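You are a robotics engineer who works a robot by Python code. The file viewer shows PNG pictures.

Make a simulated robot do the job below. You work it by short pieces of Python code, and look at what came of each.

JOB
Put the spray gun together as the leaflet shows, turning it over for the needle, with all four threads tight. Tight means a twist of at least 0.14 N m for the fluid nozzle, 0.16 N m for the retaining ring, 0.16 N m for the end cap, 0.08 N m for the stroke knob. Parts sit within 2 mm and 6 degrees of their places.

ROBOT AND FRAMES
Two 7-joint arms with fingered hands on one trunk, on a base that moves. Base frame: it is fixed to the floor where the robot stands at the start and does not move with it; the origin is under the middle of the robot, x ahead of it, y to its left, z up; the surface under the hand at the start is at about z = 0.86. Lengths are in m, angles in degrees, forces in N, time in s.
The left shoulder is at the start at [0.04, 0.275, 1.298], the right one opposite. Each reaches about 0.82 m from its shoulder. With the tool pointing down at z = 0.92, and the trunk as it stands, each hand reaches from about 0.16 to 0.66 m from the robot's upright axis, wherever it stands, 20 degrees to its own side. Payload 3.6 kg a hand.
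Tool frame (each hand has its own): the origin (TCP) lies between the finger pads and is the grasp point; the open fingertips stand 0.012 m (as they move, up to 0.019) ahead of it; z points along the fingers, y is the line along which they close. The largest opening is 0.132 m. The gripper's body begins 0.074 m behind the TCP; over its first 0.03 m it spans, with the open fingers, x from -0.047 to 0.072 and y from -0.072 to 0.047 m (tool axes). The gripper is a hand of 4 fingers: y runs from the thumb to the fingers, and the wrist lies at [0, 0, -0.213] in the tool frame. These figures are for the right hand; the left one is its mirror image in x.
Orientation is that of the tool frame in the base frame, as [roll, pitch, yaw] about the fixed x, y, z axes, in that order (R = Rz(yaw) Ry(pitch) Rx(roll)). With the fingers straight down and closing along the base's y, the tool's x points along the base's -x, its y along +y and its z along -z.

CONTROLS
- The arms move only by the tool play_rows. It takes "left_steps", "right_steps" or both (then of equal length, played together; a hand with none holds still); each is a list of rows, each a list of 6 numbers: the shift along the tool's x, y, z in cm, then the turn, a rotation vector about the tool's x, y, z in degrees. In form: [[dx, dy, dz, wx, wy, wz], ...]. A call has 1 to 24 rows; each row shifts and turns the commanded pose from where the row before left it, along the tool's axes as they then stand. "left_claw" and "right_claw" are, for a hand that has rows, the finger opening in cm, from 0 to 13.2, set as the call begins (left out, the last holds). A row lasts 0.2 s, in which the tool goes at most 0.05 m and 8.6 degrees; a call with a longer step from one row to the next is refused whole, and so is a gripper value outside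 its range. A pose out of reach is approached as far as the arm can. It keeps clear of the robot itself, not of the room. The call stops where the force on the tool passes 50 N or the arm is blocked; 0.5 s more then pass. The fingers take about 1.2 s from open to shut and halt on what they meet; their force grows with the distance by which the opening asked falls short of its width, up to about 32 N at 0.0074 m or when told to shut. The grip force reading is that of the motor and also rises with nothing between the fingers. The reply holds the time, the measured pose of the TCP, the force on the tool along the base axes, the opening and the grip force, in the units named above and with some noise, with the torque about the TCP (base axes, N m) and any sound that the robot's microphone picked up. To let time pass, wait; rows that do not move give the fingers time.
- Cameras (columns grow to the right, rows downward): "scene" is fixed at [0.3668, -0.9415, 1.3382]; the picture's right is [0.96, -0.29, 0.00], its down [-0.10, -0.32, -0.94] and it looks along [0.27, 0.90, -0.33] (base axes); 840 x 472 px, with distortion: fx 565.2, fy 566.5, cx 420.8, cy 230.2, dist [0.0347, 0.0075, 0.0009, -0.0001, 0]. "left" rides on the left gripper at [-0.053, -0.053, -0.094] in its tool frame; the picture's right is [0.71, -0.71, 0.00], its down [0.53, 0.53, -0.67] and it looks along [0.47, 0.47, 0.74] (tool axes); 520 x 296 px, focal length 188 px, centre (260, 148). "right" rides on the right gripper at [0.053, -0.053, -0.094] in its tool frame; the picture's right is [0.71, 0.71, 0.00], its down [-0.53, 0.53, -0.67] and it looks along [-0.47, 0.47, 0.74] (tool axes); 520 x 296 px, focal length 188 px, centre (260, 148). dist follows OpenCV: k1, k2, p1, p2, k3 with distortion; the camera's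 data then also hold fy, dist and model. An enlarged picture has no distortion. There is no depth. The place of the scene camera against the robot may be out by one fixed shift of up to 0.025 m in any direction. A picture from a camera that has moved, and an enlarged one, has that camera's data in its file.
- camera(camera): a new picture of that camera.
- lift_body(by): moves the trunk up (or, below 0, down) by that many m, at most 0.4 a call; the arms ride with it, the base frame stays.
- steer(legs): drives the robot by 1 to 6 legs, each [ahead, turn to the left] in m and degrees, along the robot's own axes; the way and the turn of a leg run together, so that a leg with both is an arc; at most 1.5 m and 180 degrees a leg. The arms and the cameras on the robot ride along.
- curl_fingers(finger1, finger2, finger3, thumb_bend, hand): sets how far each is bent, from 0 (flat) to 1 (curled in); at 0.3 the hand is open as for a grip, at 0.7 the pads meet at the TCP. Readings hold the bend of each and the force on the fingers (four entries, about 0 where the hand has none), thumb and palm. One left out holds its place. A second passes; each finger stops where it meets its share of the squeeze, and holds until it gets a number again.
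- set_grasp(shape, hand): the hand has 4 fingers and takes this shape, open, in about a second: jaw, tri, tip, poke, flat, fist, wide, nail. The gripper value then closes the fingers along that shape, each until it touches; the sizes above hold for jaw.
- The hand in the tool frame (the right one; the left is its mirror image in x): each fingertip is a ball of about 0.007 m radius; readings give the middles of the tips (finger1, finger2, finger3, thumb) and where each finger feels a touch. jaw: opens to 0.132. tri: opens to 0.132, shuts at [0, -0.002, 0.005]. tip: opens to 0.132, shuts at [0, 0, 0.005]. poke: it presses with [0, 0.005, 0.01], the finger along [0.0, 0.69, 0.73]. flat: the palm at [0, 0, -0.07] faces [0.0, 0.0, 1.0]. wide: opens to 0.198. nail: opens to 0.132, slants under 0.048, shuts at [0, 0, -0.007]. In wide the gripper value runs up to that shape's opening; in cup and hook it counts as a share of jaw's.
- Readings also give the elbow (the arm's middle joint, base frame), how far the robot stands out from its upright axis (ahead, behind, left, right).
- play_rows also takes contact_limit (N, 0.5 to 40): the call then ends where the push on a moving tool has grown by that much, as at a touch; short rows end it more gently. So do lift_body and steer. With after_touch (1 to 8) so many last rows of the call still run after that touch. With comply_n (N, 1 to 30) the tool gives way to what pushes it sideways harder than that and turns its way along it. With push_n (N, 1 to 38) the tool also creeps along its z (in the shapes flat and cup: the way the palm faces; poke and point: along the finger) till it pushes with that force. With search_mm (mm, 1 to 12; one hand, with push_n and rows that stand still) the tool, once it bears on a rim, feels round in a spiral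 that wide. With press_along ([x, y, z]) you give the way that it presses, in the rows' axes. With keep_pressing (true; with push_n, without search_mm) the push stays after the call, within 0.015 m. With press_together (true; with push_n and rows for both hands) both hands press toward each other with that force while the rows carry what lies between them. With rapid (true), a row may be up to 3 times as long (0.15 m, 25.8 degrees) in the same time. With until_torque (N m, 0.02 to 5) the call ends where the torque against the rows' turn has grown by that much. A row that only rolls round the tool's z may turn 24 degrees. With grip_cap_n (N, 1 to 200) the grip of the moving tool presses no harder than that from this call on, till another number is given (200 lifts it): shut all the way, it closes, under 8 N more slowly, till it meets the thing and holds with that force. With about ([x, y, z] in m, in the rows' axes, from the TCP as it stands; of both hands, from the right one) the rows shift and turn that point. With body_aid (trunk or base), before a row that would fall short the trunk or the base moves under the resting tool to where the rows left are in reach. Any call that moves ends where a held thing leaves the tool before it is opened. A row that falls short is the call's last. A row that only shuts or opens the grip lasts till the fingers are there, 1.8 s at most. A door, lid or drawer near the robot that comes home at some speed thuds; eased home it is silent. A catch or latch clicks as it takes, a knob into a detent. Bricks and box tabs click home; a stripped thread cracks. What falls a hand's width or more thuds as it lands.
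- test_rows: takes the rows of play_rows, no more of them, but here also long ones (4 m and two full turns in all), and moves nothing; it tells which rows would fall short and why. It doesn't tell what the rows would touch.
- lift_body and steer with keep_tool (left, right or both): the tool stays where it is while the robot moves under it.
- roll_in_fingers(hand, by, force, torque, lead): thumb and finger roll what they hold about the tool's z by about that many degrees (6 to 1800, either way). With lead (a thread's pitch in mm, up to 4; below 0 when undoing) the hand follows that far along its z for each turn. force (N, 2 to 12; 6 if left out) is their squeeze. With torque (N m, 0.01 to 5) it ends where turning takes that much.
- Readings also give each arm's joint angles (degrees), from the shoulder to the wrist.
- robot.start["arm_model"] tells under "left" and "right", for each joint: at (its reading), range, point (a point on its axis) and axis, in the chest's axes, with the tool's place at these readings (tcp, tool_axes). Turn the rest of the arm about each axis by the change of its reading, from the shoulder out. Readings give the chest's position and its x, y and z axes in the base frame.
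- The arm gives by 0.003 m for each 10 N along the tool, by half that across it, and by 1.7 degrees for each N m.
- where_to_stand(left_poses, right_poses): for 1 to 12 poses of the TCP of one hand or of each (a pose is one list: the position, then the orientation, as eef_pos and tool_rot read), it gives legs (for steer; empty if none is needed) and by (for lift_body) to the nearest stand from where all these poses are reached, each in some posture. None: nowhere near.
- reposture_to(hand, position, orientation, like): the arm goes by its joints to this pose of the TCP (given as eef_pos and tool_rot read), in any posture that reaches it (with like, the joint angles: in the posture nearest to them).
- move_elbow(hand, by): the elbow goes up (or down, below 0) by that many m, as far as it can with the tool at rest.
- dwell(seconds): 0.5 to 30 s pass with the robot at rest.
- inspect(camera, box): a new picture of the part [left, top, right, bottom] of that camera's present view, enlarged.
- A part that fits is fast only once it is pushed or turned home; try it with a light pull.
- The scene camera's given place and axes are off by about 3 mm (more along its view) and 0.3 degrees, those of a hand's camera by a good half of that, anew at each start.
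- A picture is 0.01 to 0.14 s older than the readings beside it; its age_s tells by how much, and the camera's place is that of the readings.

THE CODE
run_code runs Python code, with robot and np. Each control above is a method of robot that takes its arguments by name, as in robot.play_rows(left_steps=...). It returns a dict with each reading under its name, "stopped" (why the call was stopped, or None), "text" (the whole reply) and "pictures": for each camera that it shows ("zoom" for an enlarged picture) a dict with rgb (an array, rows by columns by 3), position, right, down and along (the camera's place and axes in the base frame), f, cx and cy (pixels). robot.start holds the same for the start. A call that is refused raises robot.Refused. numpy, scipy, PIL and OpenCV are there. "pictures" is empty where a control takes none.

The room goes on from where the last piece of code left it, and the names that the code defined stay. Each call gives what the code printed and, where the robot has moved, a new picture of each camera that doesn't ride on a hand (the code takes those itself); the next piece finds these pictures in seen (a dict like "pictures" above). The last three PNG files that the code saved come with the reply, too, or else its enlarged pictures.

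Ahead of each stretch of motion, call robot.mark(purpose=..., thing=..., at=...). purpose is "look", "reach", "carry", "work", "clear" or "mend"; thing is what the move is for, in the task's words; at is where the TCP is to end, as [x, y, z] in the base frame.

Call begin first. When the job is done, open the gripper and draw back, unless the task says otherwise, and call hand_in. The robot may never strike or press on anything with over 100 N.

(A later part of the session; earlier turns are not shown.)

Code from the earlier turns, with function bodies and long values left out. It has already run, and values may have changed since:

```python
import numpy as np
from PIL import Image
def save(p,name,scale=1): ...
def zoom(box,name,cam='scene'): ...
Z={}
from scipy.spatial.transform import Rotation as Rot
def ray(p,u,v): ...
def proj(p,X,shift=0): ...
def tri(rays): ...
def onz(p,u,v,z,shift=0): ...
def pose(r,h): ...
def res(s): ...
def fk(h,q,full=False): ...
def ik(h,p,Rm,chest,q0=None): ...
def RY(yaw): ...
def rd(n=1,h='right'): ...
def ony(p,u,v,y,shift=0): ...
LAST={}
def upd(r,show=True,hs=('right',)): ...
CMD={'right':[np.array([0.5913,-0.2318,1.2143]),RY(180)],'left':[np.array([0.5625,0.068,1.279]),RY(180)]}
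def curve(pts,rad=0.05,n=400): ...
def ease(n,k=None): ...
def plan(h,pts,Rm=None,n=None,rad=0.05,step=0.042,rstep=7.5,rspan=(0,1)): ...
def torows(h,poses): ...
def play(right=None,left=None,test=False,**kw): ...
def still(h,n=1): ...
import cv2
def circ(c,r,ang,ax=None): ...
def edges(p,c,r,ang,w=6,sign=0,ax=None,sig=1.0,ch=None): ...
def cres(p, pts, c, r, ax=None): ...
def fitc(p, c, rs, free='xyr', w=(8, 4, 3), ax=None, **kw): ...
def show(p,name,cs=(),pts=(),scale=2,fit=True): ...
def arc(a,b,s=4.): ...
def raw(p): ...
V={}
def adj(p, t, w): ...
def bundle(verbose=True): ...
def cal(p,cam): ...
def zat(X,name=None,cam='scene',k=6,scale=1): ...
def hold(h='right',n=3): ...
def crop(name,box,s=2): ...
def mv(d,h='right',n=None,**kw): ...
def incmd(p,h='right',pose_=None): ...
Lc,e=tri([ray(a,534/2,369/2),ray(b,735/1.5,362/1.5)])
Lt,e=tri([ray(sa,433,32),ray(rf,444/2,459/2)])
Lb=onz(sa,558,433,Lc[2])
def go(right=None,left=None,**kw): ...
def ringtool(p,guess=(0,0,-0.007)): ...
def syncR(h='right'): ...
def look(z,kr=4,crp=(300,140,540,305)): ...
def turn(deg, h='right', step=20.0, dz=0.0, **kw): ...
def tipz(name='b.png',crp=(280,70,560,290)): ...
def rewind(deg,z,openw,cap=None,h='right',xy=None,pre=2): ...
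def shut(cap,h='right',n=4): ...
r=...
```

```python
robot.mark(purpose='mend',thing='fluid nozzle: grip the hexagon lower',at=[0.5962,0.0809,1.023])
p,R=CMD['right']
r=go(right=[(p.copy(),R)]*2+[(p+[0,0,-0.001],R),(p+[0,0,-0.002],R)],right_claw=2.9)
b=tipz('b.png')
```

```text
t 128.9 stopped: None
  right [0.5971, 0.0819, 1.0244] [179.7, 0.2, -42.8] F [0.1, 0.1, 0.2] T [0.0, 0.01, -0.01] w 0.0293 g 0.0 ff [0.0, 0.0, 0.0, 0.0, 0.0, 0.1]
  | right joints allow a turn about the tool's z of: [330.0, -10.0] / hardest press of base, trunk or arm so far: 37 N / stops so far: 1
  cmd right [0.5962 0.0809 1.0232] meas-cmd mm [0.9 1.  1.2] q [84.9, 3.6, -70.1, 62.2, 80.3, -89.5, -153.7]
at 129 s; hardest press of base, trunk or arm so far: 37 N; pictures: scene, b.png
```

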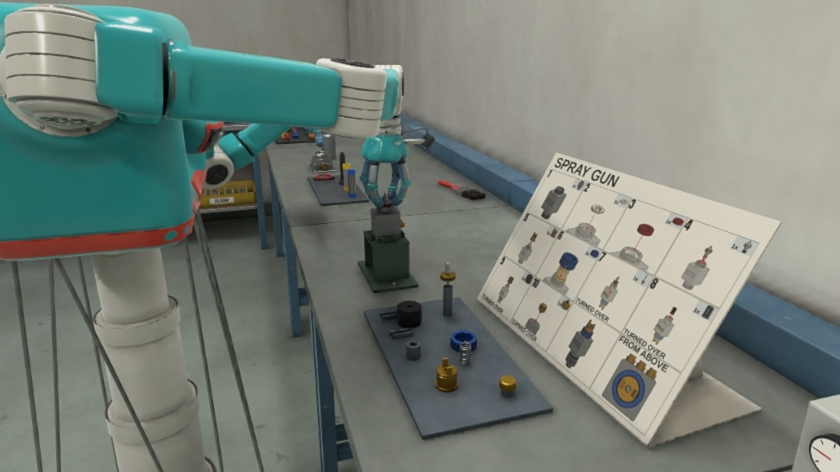

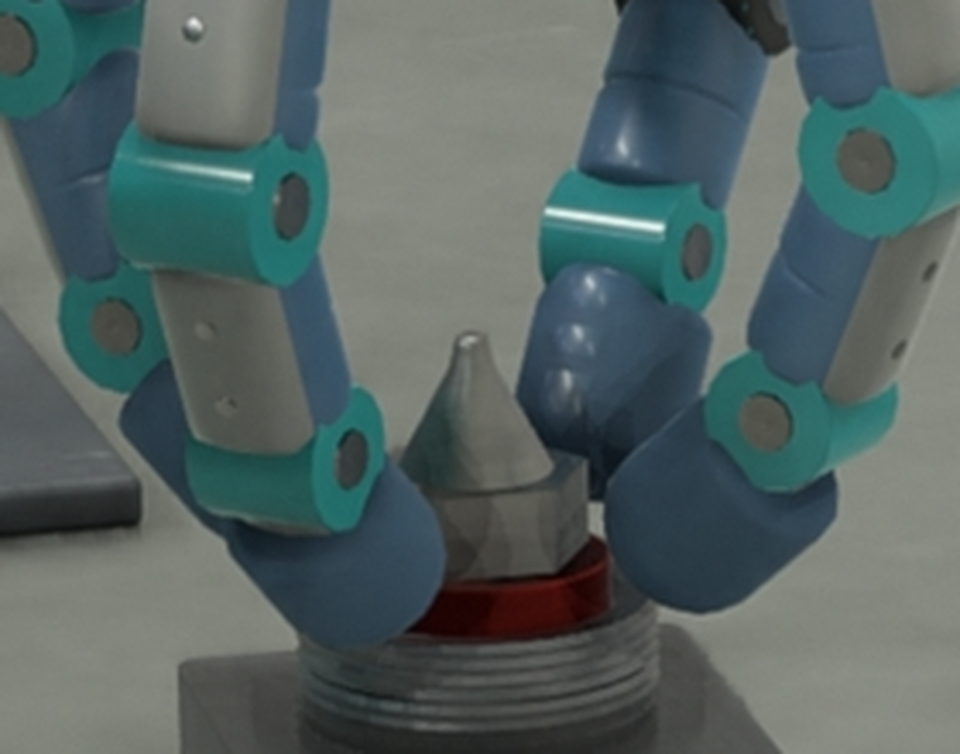

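```python
robot.mark(purpose='work',thing='fluid nozzle: tighten it',at=[0.5962,0.0809,1.023])
r=shut(20)
if max(t[2] for t in r['right_touch'])<0.0088:
    r=turn(255,dz=-0.0004,until_torque=0.14,step=12)
    print(r.get('right_touch'))
b=tipz('a.png')
```

```text
t 130.3 stopped: None
  right [0.596, 0.0799, 1.0233] [179.7, 0.2, -42.8] F [-0.4, -0.9, -0.3] T [-0.01, -0.01, 0.01] w 0.0157 g 19.8 ff [19.0, 18.8, 18.9, 0.0, 19.0, 0.1]
  | right joints allow a turn about the tool's z of: [330.0, -10.0] / hardest press of base, trunk or arm so far: 37 N / stops so far: 1
  cmd right [0.5962 0.0809 1.0232] meas-cmd mm [-0.2 -1.   0.1] q [84.8, 3.6, -70.2, 62.2, 80.3, -89.5, -153.7]
  mean [-0.14, -0.03, 0.56] touch [[0.0107, 0.001, 0.0068], [0.0007, 0.0108, 0.0051], [-0.0113, -0.0017, 0.0066], [-0.001, -0.0089, 0.0033]]
t 135.3 stopped: None
  right [0.5964, 0.0806, 1.0283] [-179.9, 0.2, 62.1] F [2.1, -1.8, 9.7] T [-0.06, 0.07, 0.14] w 0.0159 g 20.3 ff [15.0, 13.9, 34.5, 0.0, 22.4, 0.0]
  | right joints allow a turn about the tool's z of: [80.0, -270.0] / hardest press of base, trunk or arm so far: 37 N / stops so far: 1
  cmd right [0.5962 0.0809 1.0228] meas-cmd mm [ 0.2 -0.3  5.5] q [75.3, -2.1, -52.3, 61.7, 60.4, -101.9, 97.2]
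[[0.0098, 0.0019, 0.0111], [0.0033, 0.0102, 0.0119], [-0.011, -0.0006, 0.0086], [-0.0022, -0.0096, 0.0083]]
at 135 s; hardest press of base, trunk or arm so far: 37 N; pictures: scene, a.png
```

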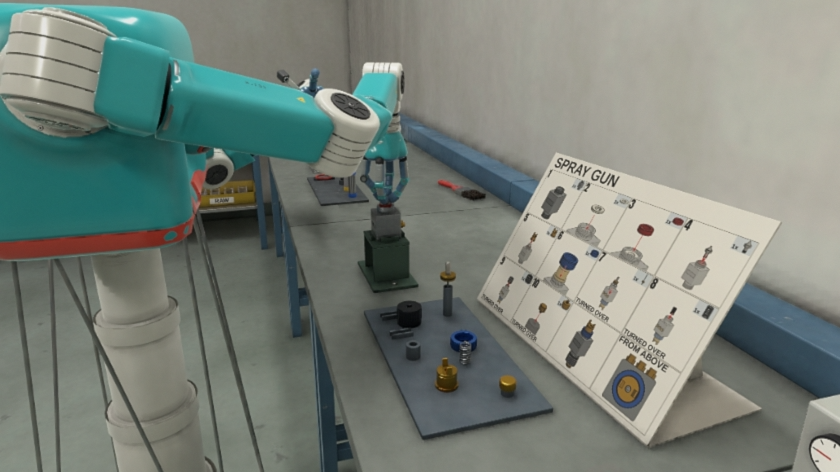

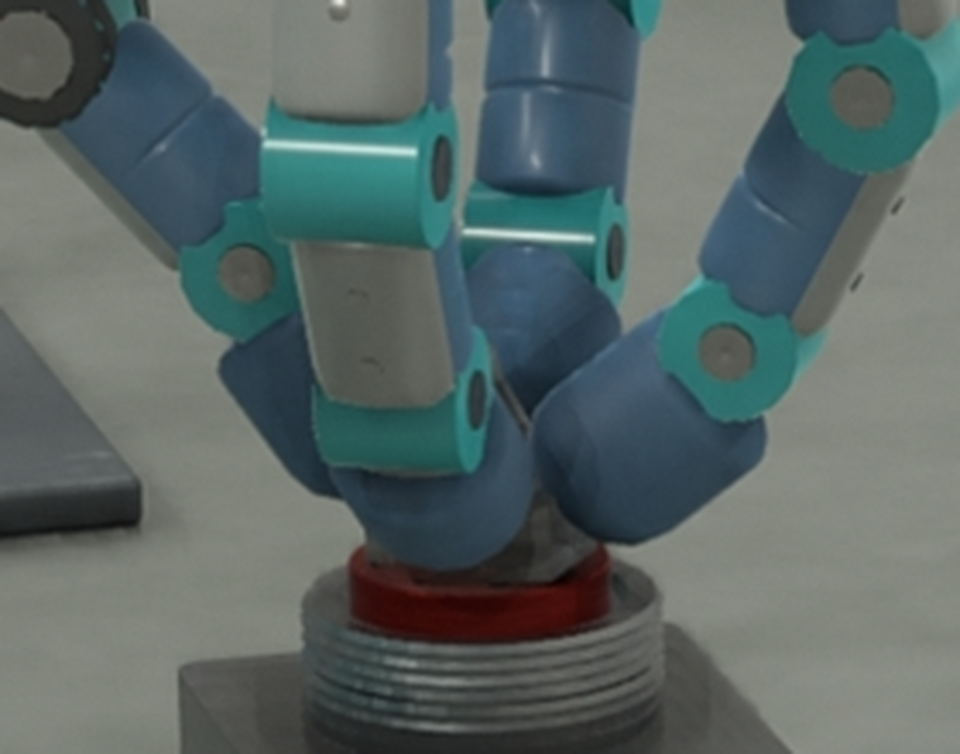

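```python
robot.mark(purpose='mend',thing='fluid nozzle: grip the hexagon anew',at=[0.5962,0.0809,1.023])
r=rewind(75,1.0228,3.0,pre=3)
b=tipz('b.png');a=zat([0.595,0.082,1.02],'a.png','right',k=5,scale=2)
```

```text
t 138.7 stopped: None
  right [0.5952, 0.0811, 1.0234] [-179.8, -0.1, 137.3] F [-0.4, -1.0, -0.6] T [-0.01, 0.04, 0.01] w 0.0306 g 0.1 ff [0.0, 0.0, 0.0, 0.0, 0.0, 0.0]
  | right joints allow a turn about the tool's z of: [150.0, -190.0] / hardest press of base, trunk or arm so far: 37 N / stops so far: 1
  cmd right [0.5962 0.0809 1.0228] meas-cmd mm [-1.   0.2  0.6] q [78.0, 0.2, -58.7, 62.0, 67.3, -97.6, 23.9]
at 139 s; hardest press of base, trunk or arm so far: 37 N; pictures: scene, b.png, a.png
```

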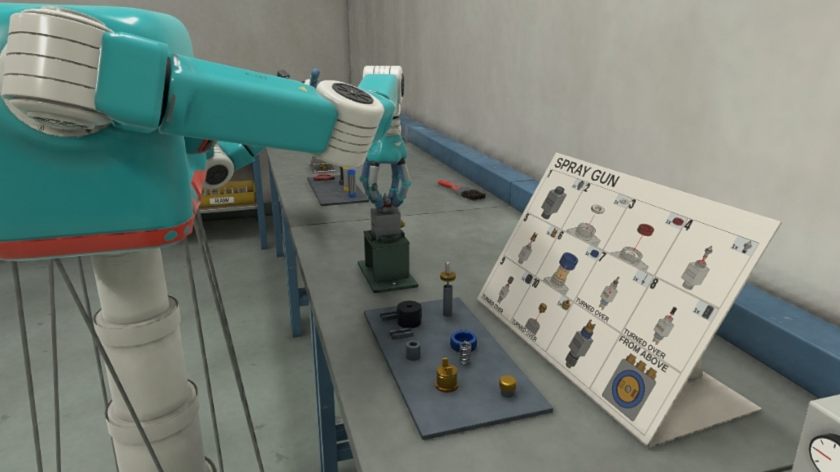

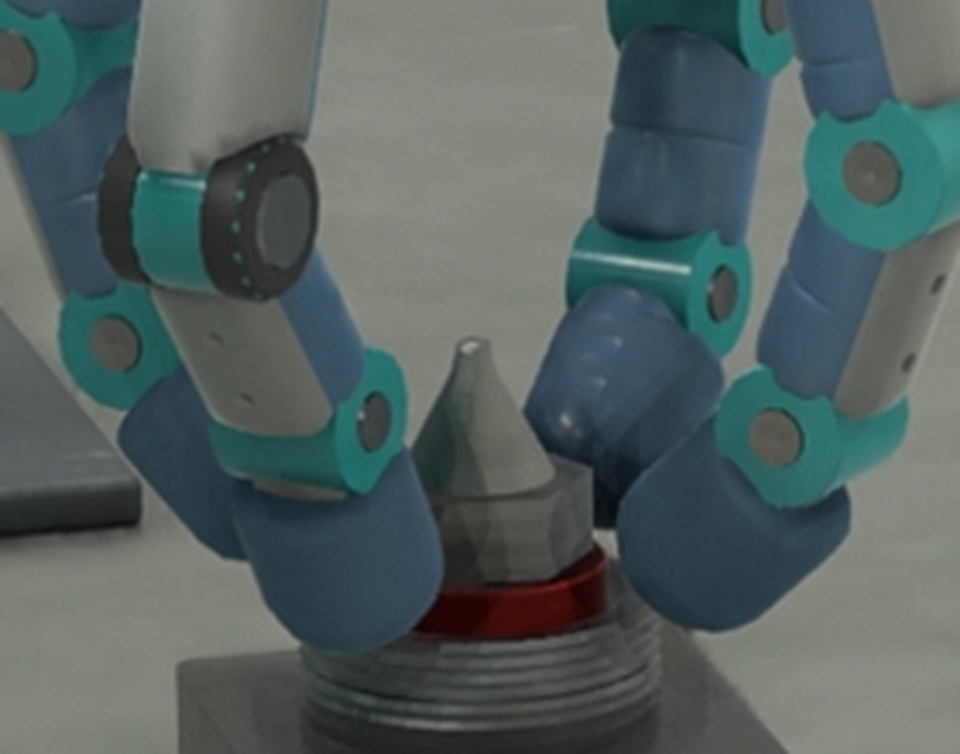

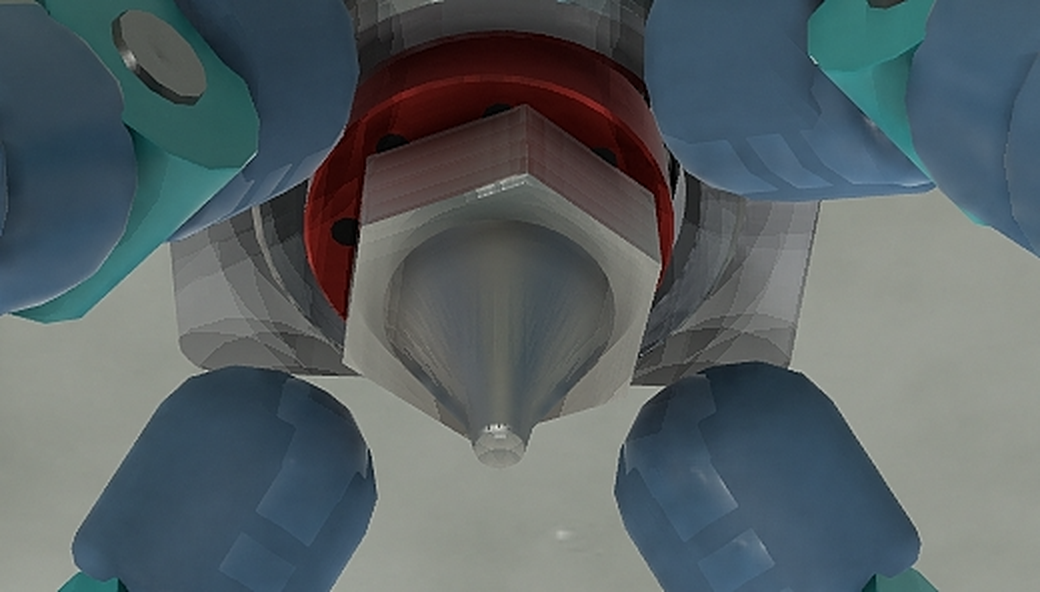

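```python
robot.mark(purpose='work',thing='fluid nozzle: tighten it',at=[0.5962,0.0809,1.023])
p,R=CMD['right'];p=p+[0,0,0.0003]
r=go(right=[(p,RY(132)),(p,RY(128.7)),(p,RY(128.7)),(p,RY(128.7)),(p,RY(128.7))],right_claw=0,grip_cap_n=13)
print(r.get('right_mean force'),r.get('right_touch'))
if max(t[2] for t in r['right_touch'])<0.0095:
    r=turn(40,push_n=6,until_torque=0.24,step=2.5)
    print(r.get('right_touch'))
b=tipz('b.png');a=zat([0.595,0.082,1.02],'a.png','right',k=5,scale=2)
```

```text
t 140.2 stopped: None
  right [0.5956, 0.0808, 1.0251] [-179.8, -0.1, 128.8] F [0.0, -0.9, 4.0] T [0.01, 0.05, 0.03] w 0.0162 g 13.1 ff [9.5, 9.5, 11.0, 0.0, 19.3, 0.0]
  | right joints allow a turn about the tool's z of: [140.0, -200.0] / hardest press of base, trunk or arm so far: 37 N / stops so far: 1
  cmd right [0.5962 0.0809 1.0231] meas-cmd mm [-0.6 -0.1  2. ] q [78.5, 0.4, -58.8, 62.1, 68.0, -97.6, 32.6]
[-0.02, 0.09, 1.39] [[0.0098, 0.0024, 0.0105], [0.0023, 0.0098, 0.01], [-0.0104, -0.0005, 0.0078], [-0.0019, -0.0105, 0.0081]]
at 140 s; hardest press of base, trunk or arm so far: 37 N; pictures: scene, b.png, a.png
```

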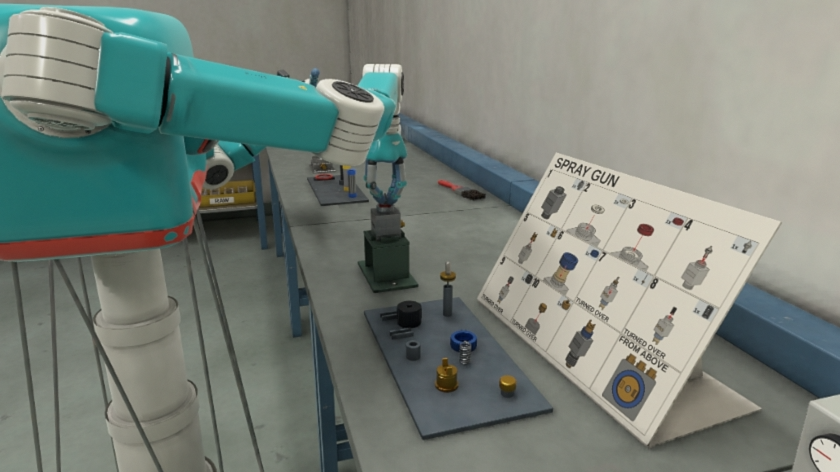

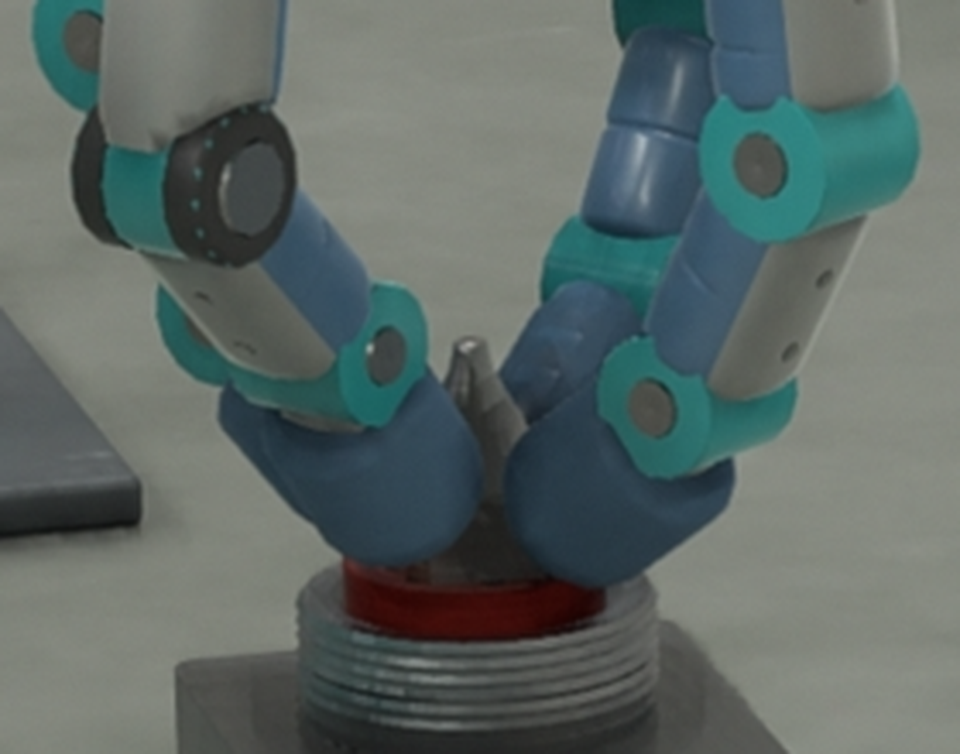

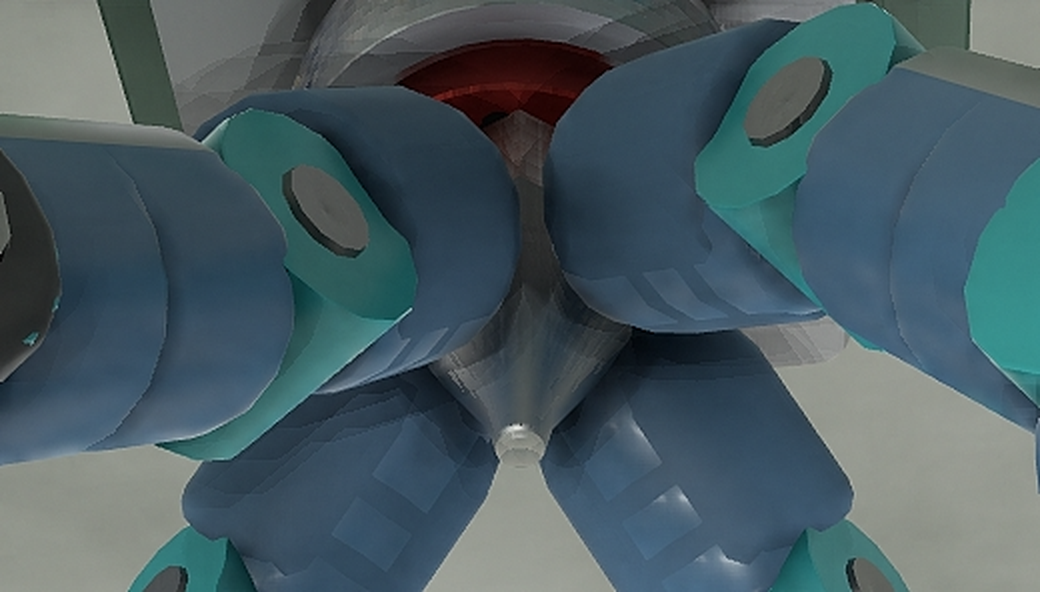

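```python
p=CMD['right'][0].copy()
r=go(right=still('right',5),push_n=20)
print(r.get('right_mean force'),r.get('right_touch'))
CMD['right']=[np.array([p[0],p[1],r['right_eef_pos'][2]]),CMD['right'][1]]
r=turn(40,push_n=20,until_torque=0.21,step=2.5)
print(r.get('right_touch'))
b=tipz('b.png');a=zat([0.595,0.082,1.02],'a.png','right',k=5,scale=2)
```

```text
t 141.3 stopped: None
  right [0.5955, 0.0809, 1.0249] [-179.9, -0.1, 128.8] F [-0.3, -2.0, 21.4] T [-0.06, 0.1, 0.01] w 0.0167 g 13.3 ff [11.0, 10.9, 12.3, 0.1, 23.2, 0.1]
  | right joints allow a turn about the tool's z of: [140.0, -200.0] / hardest press of base, trunk or arm so far: 37 N / stops so far: 1
  cmd right [0.5955 0.0809 1.0249] meas-cmd mm [0. 0. 0.] q [78.5, 0.3, -58.8, 61.8, 67.8, -97.4, 32.3]
[0.84, -1.61, 16.65] [[0.0096, 0.0022, 0.0094], [0.0025, 0.0102, 0.0098], [-0.0101, -0.0007, 0.0069], [-0.0018, -0.0104, 0.0082]]
t 146.4 stopped: stopped in row 16 (right hand): the torque grew by the amount asked; the commanded pose is now the measured one
  right [0.5957, 0.0806, 1.025] [180.0, -0.2, 98.2] F [1.1, 0.5, 2.0] T [0.03, 0.09, 0.0] w 0.0163 g 12.9 ff [9.7, 9.6, 11.1, 0.0, 15.1, 0.1]
  | right joints allow a turn about the tool's z of: [110.0, -230.0] / hardest press of base, trunk or arm so far: 37 N / stops so far: 1 / stopped in row 16 (right hand): the torque grew by the amount asked; the commanded pose is now the measured one
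  cmd right [0.5957 0.0806 1.025 ] meas-cmd mm [0. 0. 0.] q [76.4, -0.7, -55.3, 62.4, 63.8, -99.8, 62.2]
[[0.0114, 0.002, 0.0095], [0.0021, 0.0105, 0.0098], [-0.0098, -0.0007, 0.0067], [-0.0024, -0.0093, 0.0075]]
at 146 s; hardest press of base, trunk or arm so far: 37 N; pictures: scene, b.png, a.png
```

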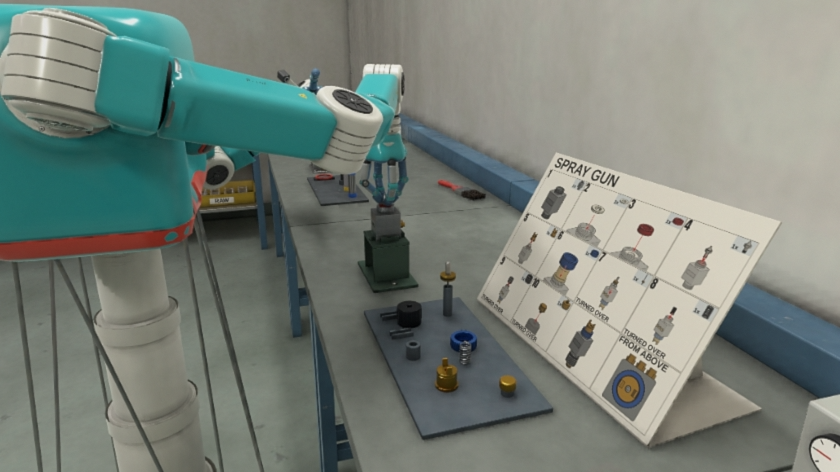

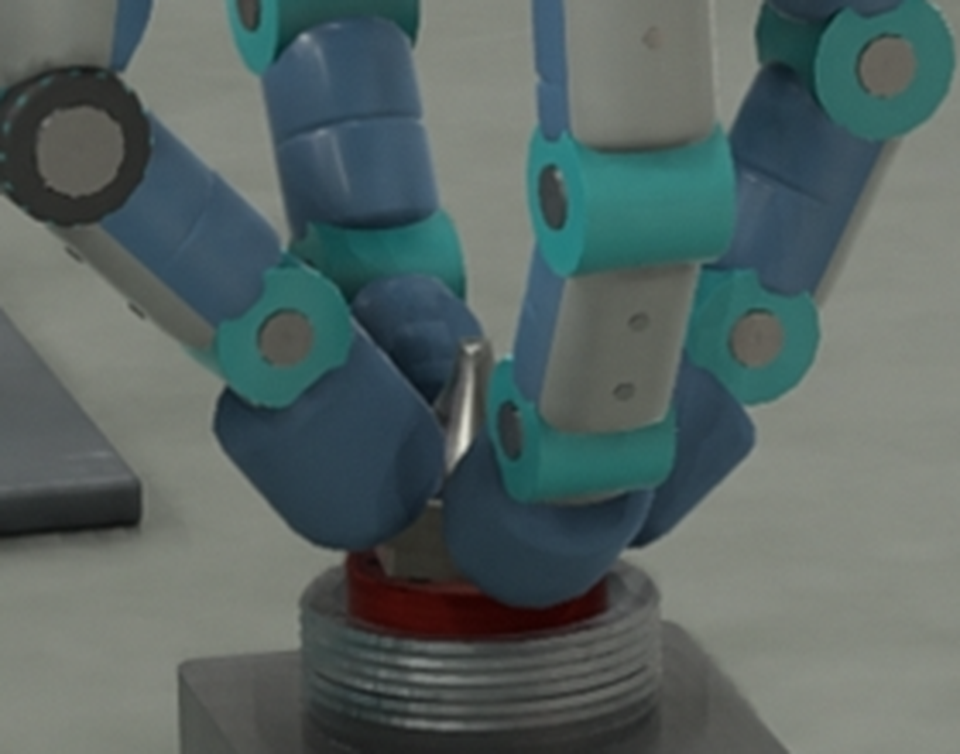

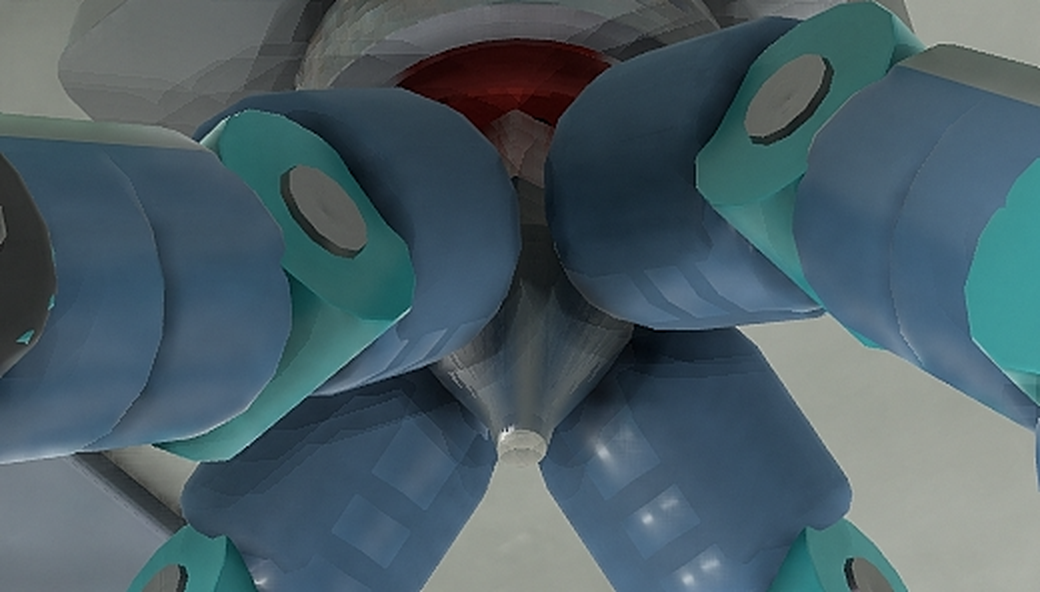

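```python
def twist(deg,h='right',hold=3,**kw):
    p,R=CMD[h];n=max(2,int(np.ceil(abs(deg)/2)))
    poses=[(p.copy(),R)]*2+[(p.copy(),R@Rot.from_euler('z',deg*(i+1)/n,degrees=True).as_matrix()) for i in range(n)]
    poses+=[poses[-1]]*hold
    r=go(**{h:poses},**kw)
    CMD[h]=[np.array([p[0],p[1],r[h+'_eef_pos'][2]]),pose(r,h)[1]]
    print([ (k,v) for k,v in r.items() if k.startswith(h) and ('mean' in k or 'touch' in k)])
    return r
r=twist(5,push_n=18,until_torque=0.32)
```

```text
t 149.1 stopped: None
  right [0.5956, 0.0806, 1.0248] [-180.0, -0.3, 93.9] F [-1.1, -3.5, 19.0] T [0.03, 0.12, 0.23] w 0.0167 g 13.0 ff [12.2, 10.8, 12.2, 0.0, 21.1, 0.0]
  | right joints allow a turn about the tool's z of: [110.0, -240.0] / hardest press of base, trunk or arm so far: 37 N / stops so far: 1
  cmd right [0.5956 0.0806 1.0248] meas-cmd mm [0. 0. 0.] q [76.1, -1.0, -54.7, 62.1, 62.9, -100.0, 66.3]
[('right_mean force', [-1.02, -3.24, 18.1]), ('right_touch', [[0.011, 0.0017, 0.0097], [0.0029, 0.0097, 0.0102], [-0.0101, -0.0013, 0.0074], [-0.0018, -0.0095, 0.0073]])]
at 149 s; hardest press of base, trunk or arm so far: 37 N; pictures: scene
```

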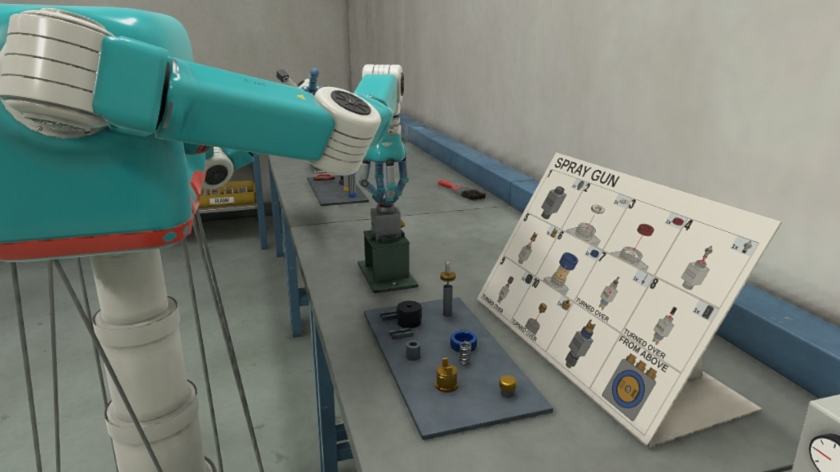

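```python
robot.mark(purpose='clear',thing='fluid nozzle',at=[0.596,0.081,1.06])
p,R=CMD['right'];p=p.copy()
CP=np.array([0.5847,-0.3228]);R135=RY(135)
r=go(right=[(p+[0,0,z/1000],R) for z in (2,4,6,14,26,36)],right_claw=4.6,grip_cap_n=200)
b=tipz('b.png');Z['noz_s']=b;Z['noz_r']=incmd(zat([0.595,0.082,1.01],None,'right',k=3))
syncR()
robot.mark(purpose='reach',thing='air cap',at=[*CP,0.891])
pp=plan('right',[[0.59,0.03,1.07],[*CP,1.04],[*CP,0.925]],R135,rad=[0.03,0.10],step=0.045,rspan=(0,0.9));print(len(pp))
r=go(right=pp);syncR()
a=zat([*CP,0.895],'a.png','right',k=3,scale=2)
# rectified leaflet panel
pl=zat([0.80,-0.43,0.915],None,k=4.5);n_=np.cross(Lt-Lc,Lb-Lc);n_/=np.linalg.norm(n_);e1=(Lb-Lc)/np.linalg.norm(Lb-Lc);e2=np.cross(n_,e1);e2*=np.sign(e2[2])
uu,vv=np.meshgrid(np.linspace(0.29,0.42,700),np.linspace(0.115,-0.005,646));G=Lc+uu[...,None]*e1+vv[...,None]*e2;uv=proj(pl,G.reshape(-1,3)).reshape(646,700,2).astype(np.float32)
Image.fromarray(cv2.remap(np.ascontiguousarray(pl['rgb']).astype(np.uint8),uv[...,0],uv[...,1],cv2.INTER_CUBIC)).save('c.png')
```

```text
t 150.6 stopped: None
  right [0.596, 0.0821, 1.0535] [-179.9, 0.2, 93.2] F [0.5, 0.8, -0.5] T [0.02, 0.04, -0.04] w 0.0463 g 0.1 ff [0.0, 0.0, 0.1, 0.1, 0.0, 0.0]
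  | right joints allow a turn about the tool's z of: [110.0, -240.0] / hardest press of base, trunk or arm so far: 37 N / stops so far: 1
  cmd right [0.5962 0.0809 1.0608] meas-cmd mm [-0.2  1.2 -7.3] q [78.6, -0.8, -52.5, 62.7, 64.2, -103.0, 67.5]
14
t 153.7 stopped: None
  right [0.5861, -0.3222, 0.9146] [179.9, -0.4, 134.8] F [-0.8, -0.5, 0.2] T [-0.03, 0.0, -0.01] w 0.0463 g 0.1 ff [0.1, 0.0, 0.0, 0.1, 0.0, 0.1]
  | right joints allow a turn about the tool's z of: [190.0, -170.0] / hardest press of base, trunk or arm so far: 37 N / stops so far: 1
  cmd right [ 0.5847 -0.3228  0.925 ] meas-cmd mm [  1.4   0.6 -10.4] q [46.9, 60.2, -59.4, 100.3, 71.9, -80.2, 2.4]
at 154 s; hardest press of base, trunk or arm so far: 37 N; pictures: scene, b.png, a.png, c.png
```

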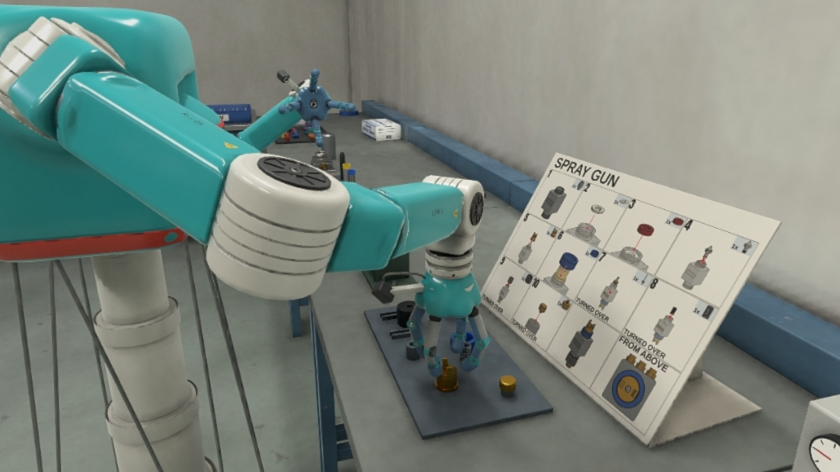

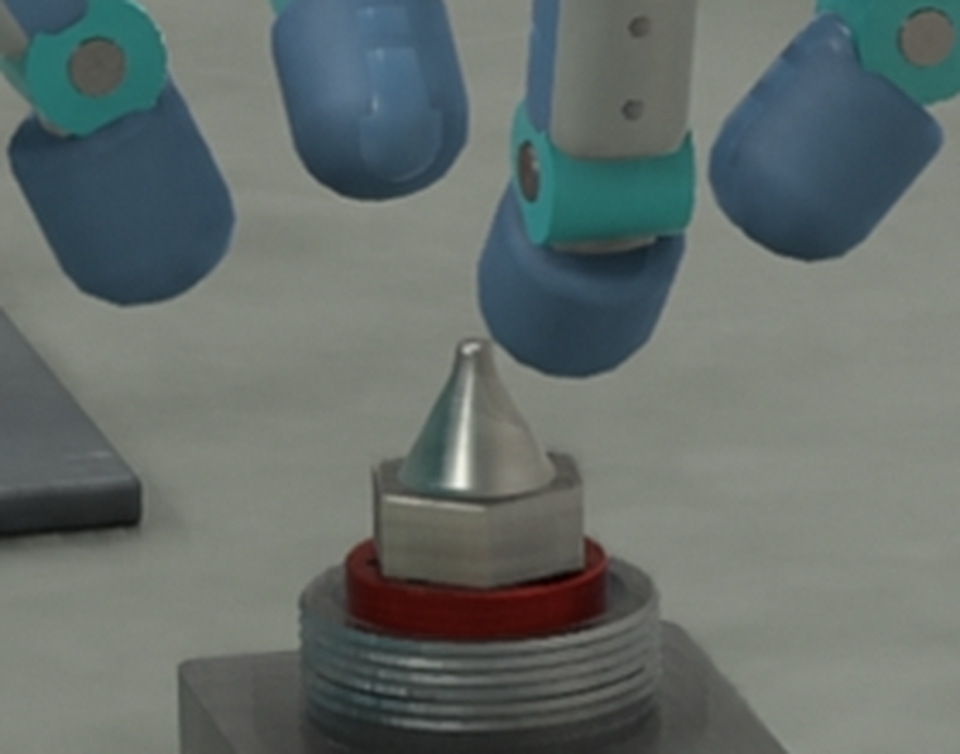

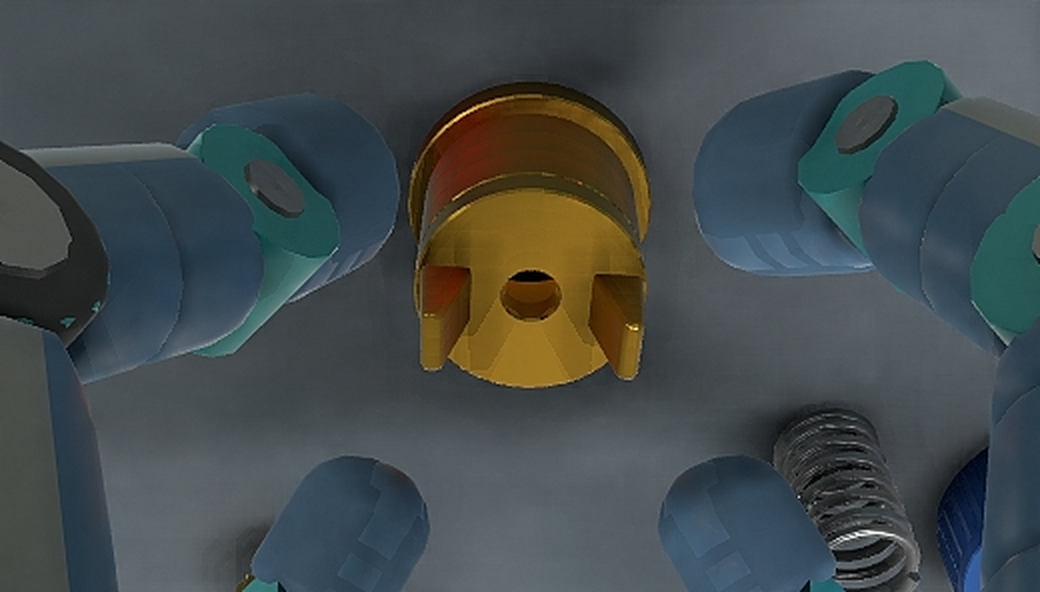

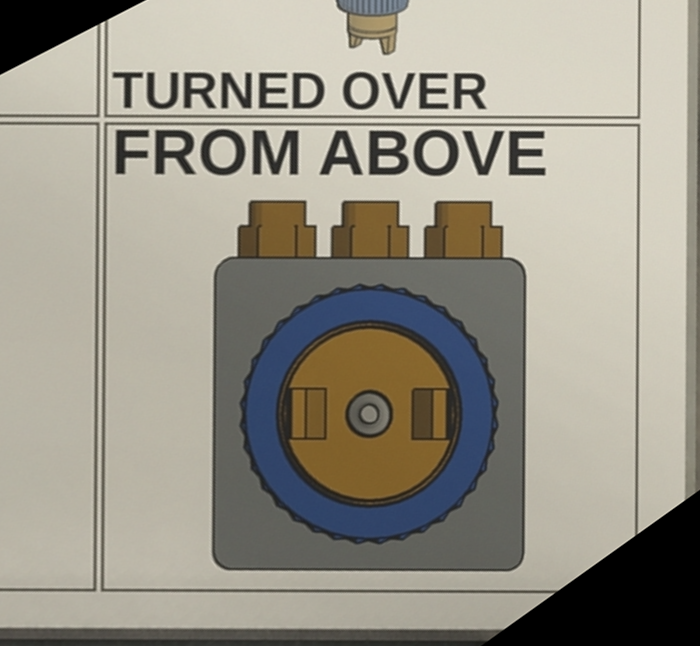

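```python
def sync(h='right',w=1.0):
    P,R=pose(LAST,h);CMD[h]=[CMD[h][0]*(1-w)+P*w,R]
sync()
ac=incmd(a);b=zat([*CP,0.895],'b.png',scale=1.5)
X,e=tri([ray(ac,531/2,296/2),ray(cal(V['s_tray1'][0],'scene'),222,151)]);print(X,e)
cC,_=fitc(ac,[X[0],X[1],0.8936],[(0.0135,0,arc(-40,40),0),(0.0135,0,arc(140,220),0)],w=(6,3,2))
h1=onz(ac,431/2,343/2,0.9045);h2=onz(ac,630/2,351/2,0.9045);d=h2-h1;print(h1,h2,np.degrees(np.arctan2(d[1],d[0])))
h1=onz(ac,470/2,268/2,0.8936);h2=onz(ac,596/2,274/2,0.8936);d=h2-h1;print(h1,h2,np.degrees(np.arctan2(d[1],d[0])))
T=[CMD['right'][0]+CMD['right'][1]@np.array(t) for t in LAST['right_fingertips']]
show(ac,'a.png',pts=T);show(b,'b.png',pts=T,scale=1.5);save(Z['noz_r'],'c.png',2)
```

```text
[ 0.5846 -0.3235  0.8941] [np.float64(9.479246456649799e-05), np.float64(9.479246456643697e-05)]
fit [ 584.57 -323.8   893.6 ] r [14.05 13.67] med px 0.25 n 40
[ 0.5839 -0.3348  0.9045] [ 0.5852 -0.3124  0.9045] 86.7088697092968
[ 0.5809 -0.3307  0.8936] [ 0.5818 -0.3158  0.8936] 86.40695441449147
at 154 s; hardest press of base, trunk or arm so far: 37 N; pictures: a.png, b.png, c.png
```

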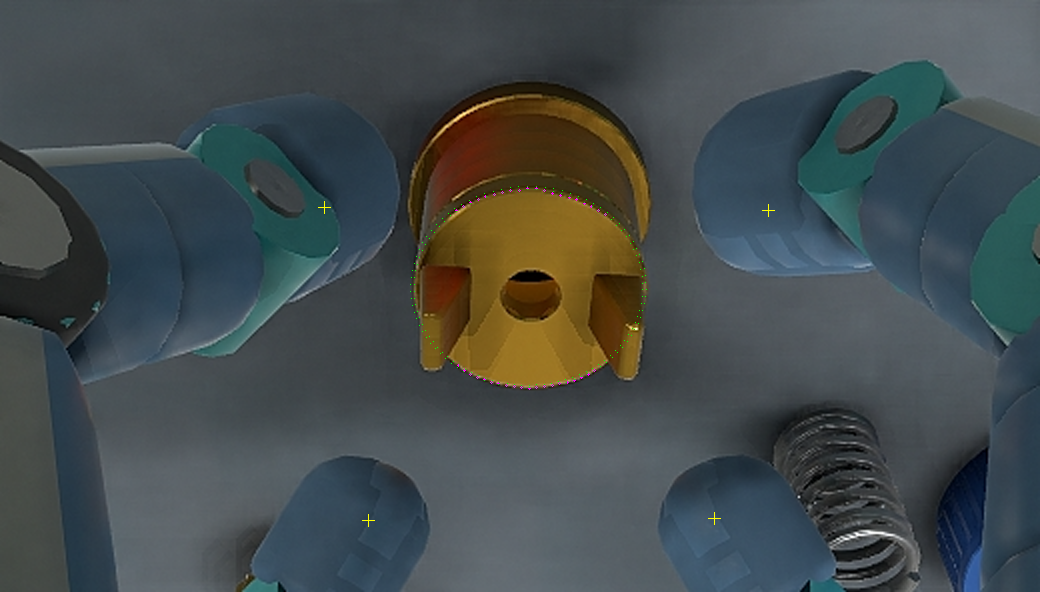

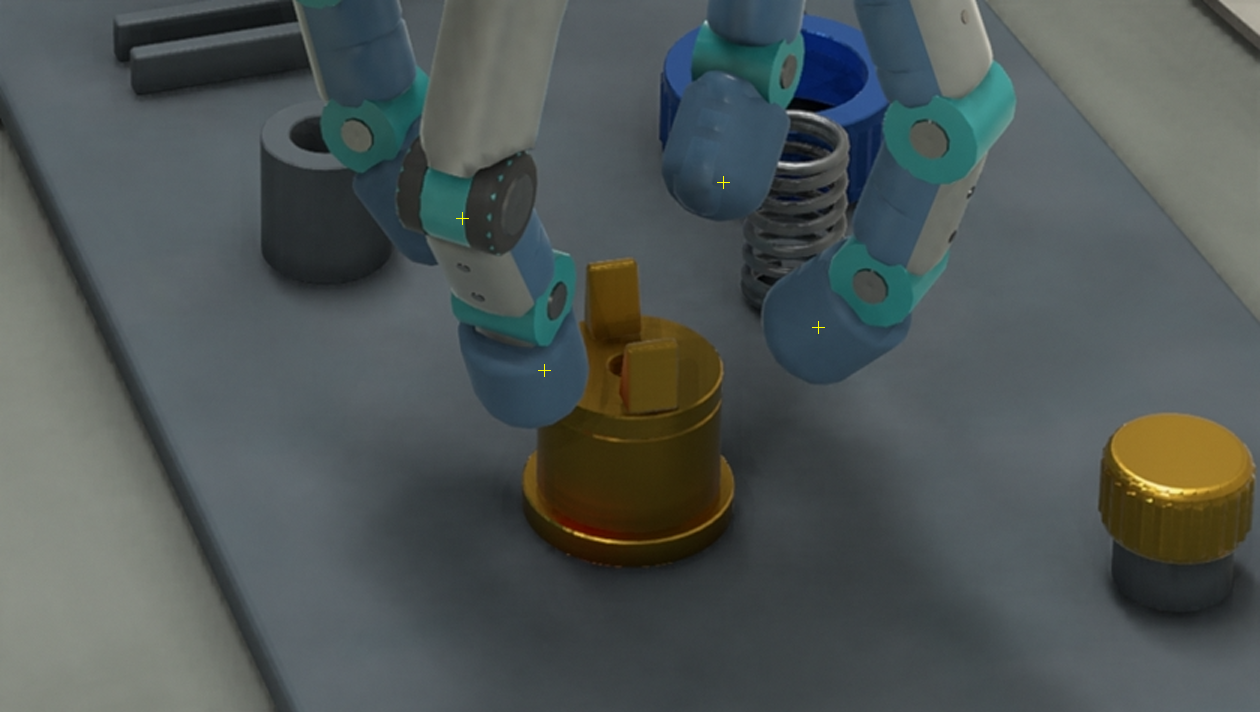

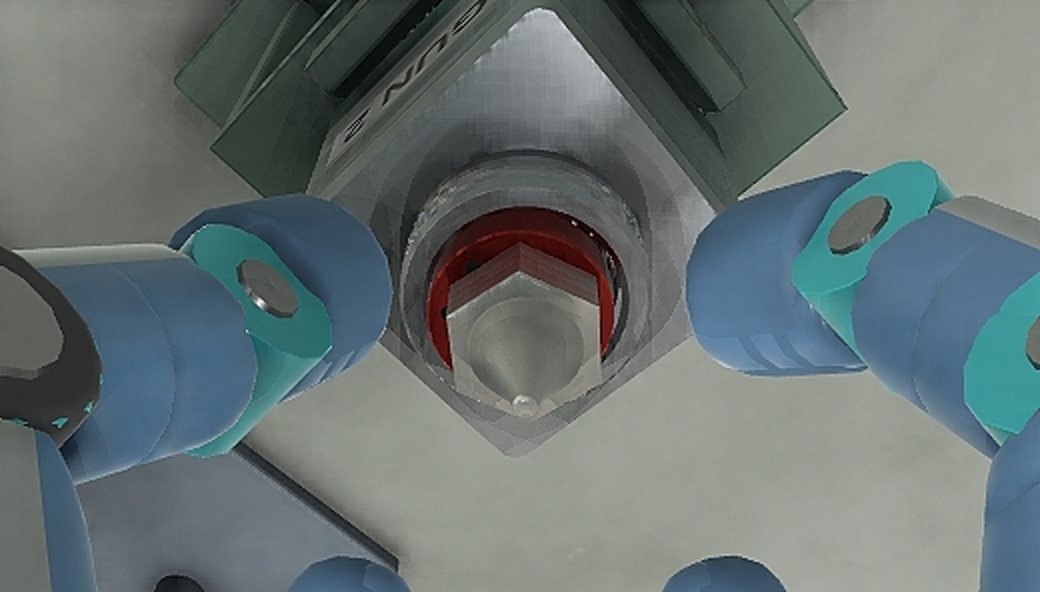

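```python
CP=np.array([0.5847,-0.3238])
r=go(right=plan('right',[*CP,0.8915],R135,step=0.01),right_claw=4.0)
r=shut(12,n=5)
assert min(r['right_finger forces'][i] for i in (0,1,2,4))>4
robot.mark(purpose='carry',thing='air cap',at=[0.5955,0.0812,1.030])
p0=CMD['right'][0].copy()
r=go(right=[(p0+[0,0,z],R135) for z in (0.004,0.014,0.03)])
print(r.get('right_touch'))
a=zat(CMD['right'][0],'a.png','right',k=4,scale=2);b=zat(CMD['right'][0]-[0,0,0.01],'b.png',scale=1.5)
```

```text
t 155.0 stopped: None
  right [0.5836, -0.3232, 0.8912] [179.9, 0.2, 135.4] F [0.6, -0.3, 0.4] T [0.01, 0.01, 0.02] w 0.0404 g 0.1 ff [0.0, 0.1, 0.0, 0.0, 0.0, 0.0]
  | right joints allow a turn about the tool's z of: [200.0, -180.0] / hardest press of base, trunk or arm so far: 37 N / stops so far: 1
  cmd right [ 0.5847 -0.3238  0.8915] meas-cmd mm [-1.1  0.6 -0.3] q [45.2, 58.7, -60.7, 98.7, 69.1, -78.1, 1.8]
t 156.9 stopped: None
  right [0.5837, -0.3234, 0.8917] [179.9, 0.3, 135.4] F [-0.2, 0.4, 0.9] T [0.01, 0.02, 0.02] w 0.0246 g 12.3 ff [11.2, 10.3, 10.8, 0.1, 10.1, 0.0]
  | right joints allow a turn about the tool's z of: [200.0, -180.0] / hardest press of base, trunk or arm so far: 37 N / stops so far: 1
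  cmd right [ 0.5847 -0.3238  0.8915] meas-cmd mm [-1.   0.4  0.2] q [45.2, 58.7, -60.7, 98.7, 69.1, -78.1, 1.8]
  mean [-0.01, 0.08, 0.21] touch [[0.0149, 0.0003, 0.0051], [-0.0003, 0.0138, 0.0049], [-0.0141, 0.0, 0.0041], [0.0001, -0.0137, 0.0041]]
t 157.9 stopped: None
  right [0.5832, -0.3222, 0.9217] [180.0, 0.4, 135.5] F [-0.7, 0.5, -0.1] T [0.0, 0.01, 0.0] w 0.0246 g 11.9 ff [11.2, 10.3, 10.8, 0.0, 10.0, 0.1]
  | right joints allow a turn about the tool's z of: [190.0, -180.0] / hardest press of base, trunk or arm so far: 37 N / stops so far: 1
  cmd right [ 0.5847 -0.3238  0.9215] meas-cmd mm [-1.5  1.6  0.2] q [47.0, 60.9, -59.0, 101.9, 71.5, -81.1, 2.9]
[[0.0136, 0.0002, 0.0048], [-0.0004, 0.0137, 0.0057], [-0.0142, 0.0003, 0.0052], [0.0001, -0.0139, 0.0035]]
at 158 s; hardest press of base, trunk or arm so far: 37 N; pictures: scene, a.png, b.png
```

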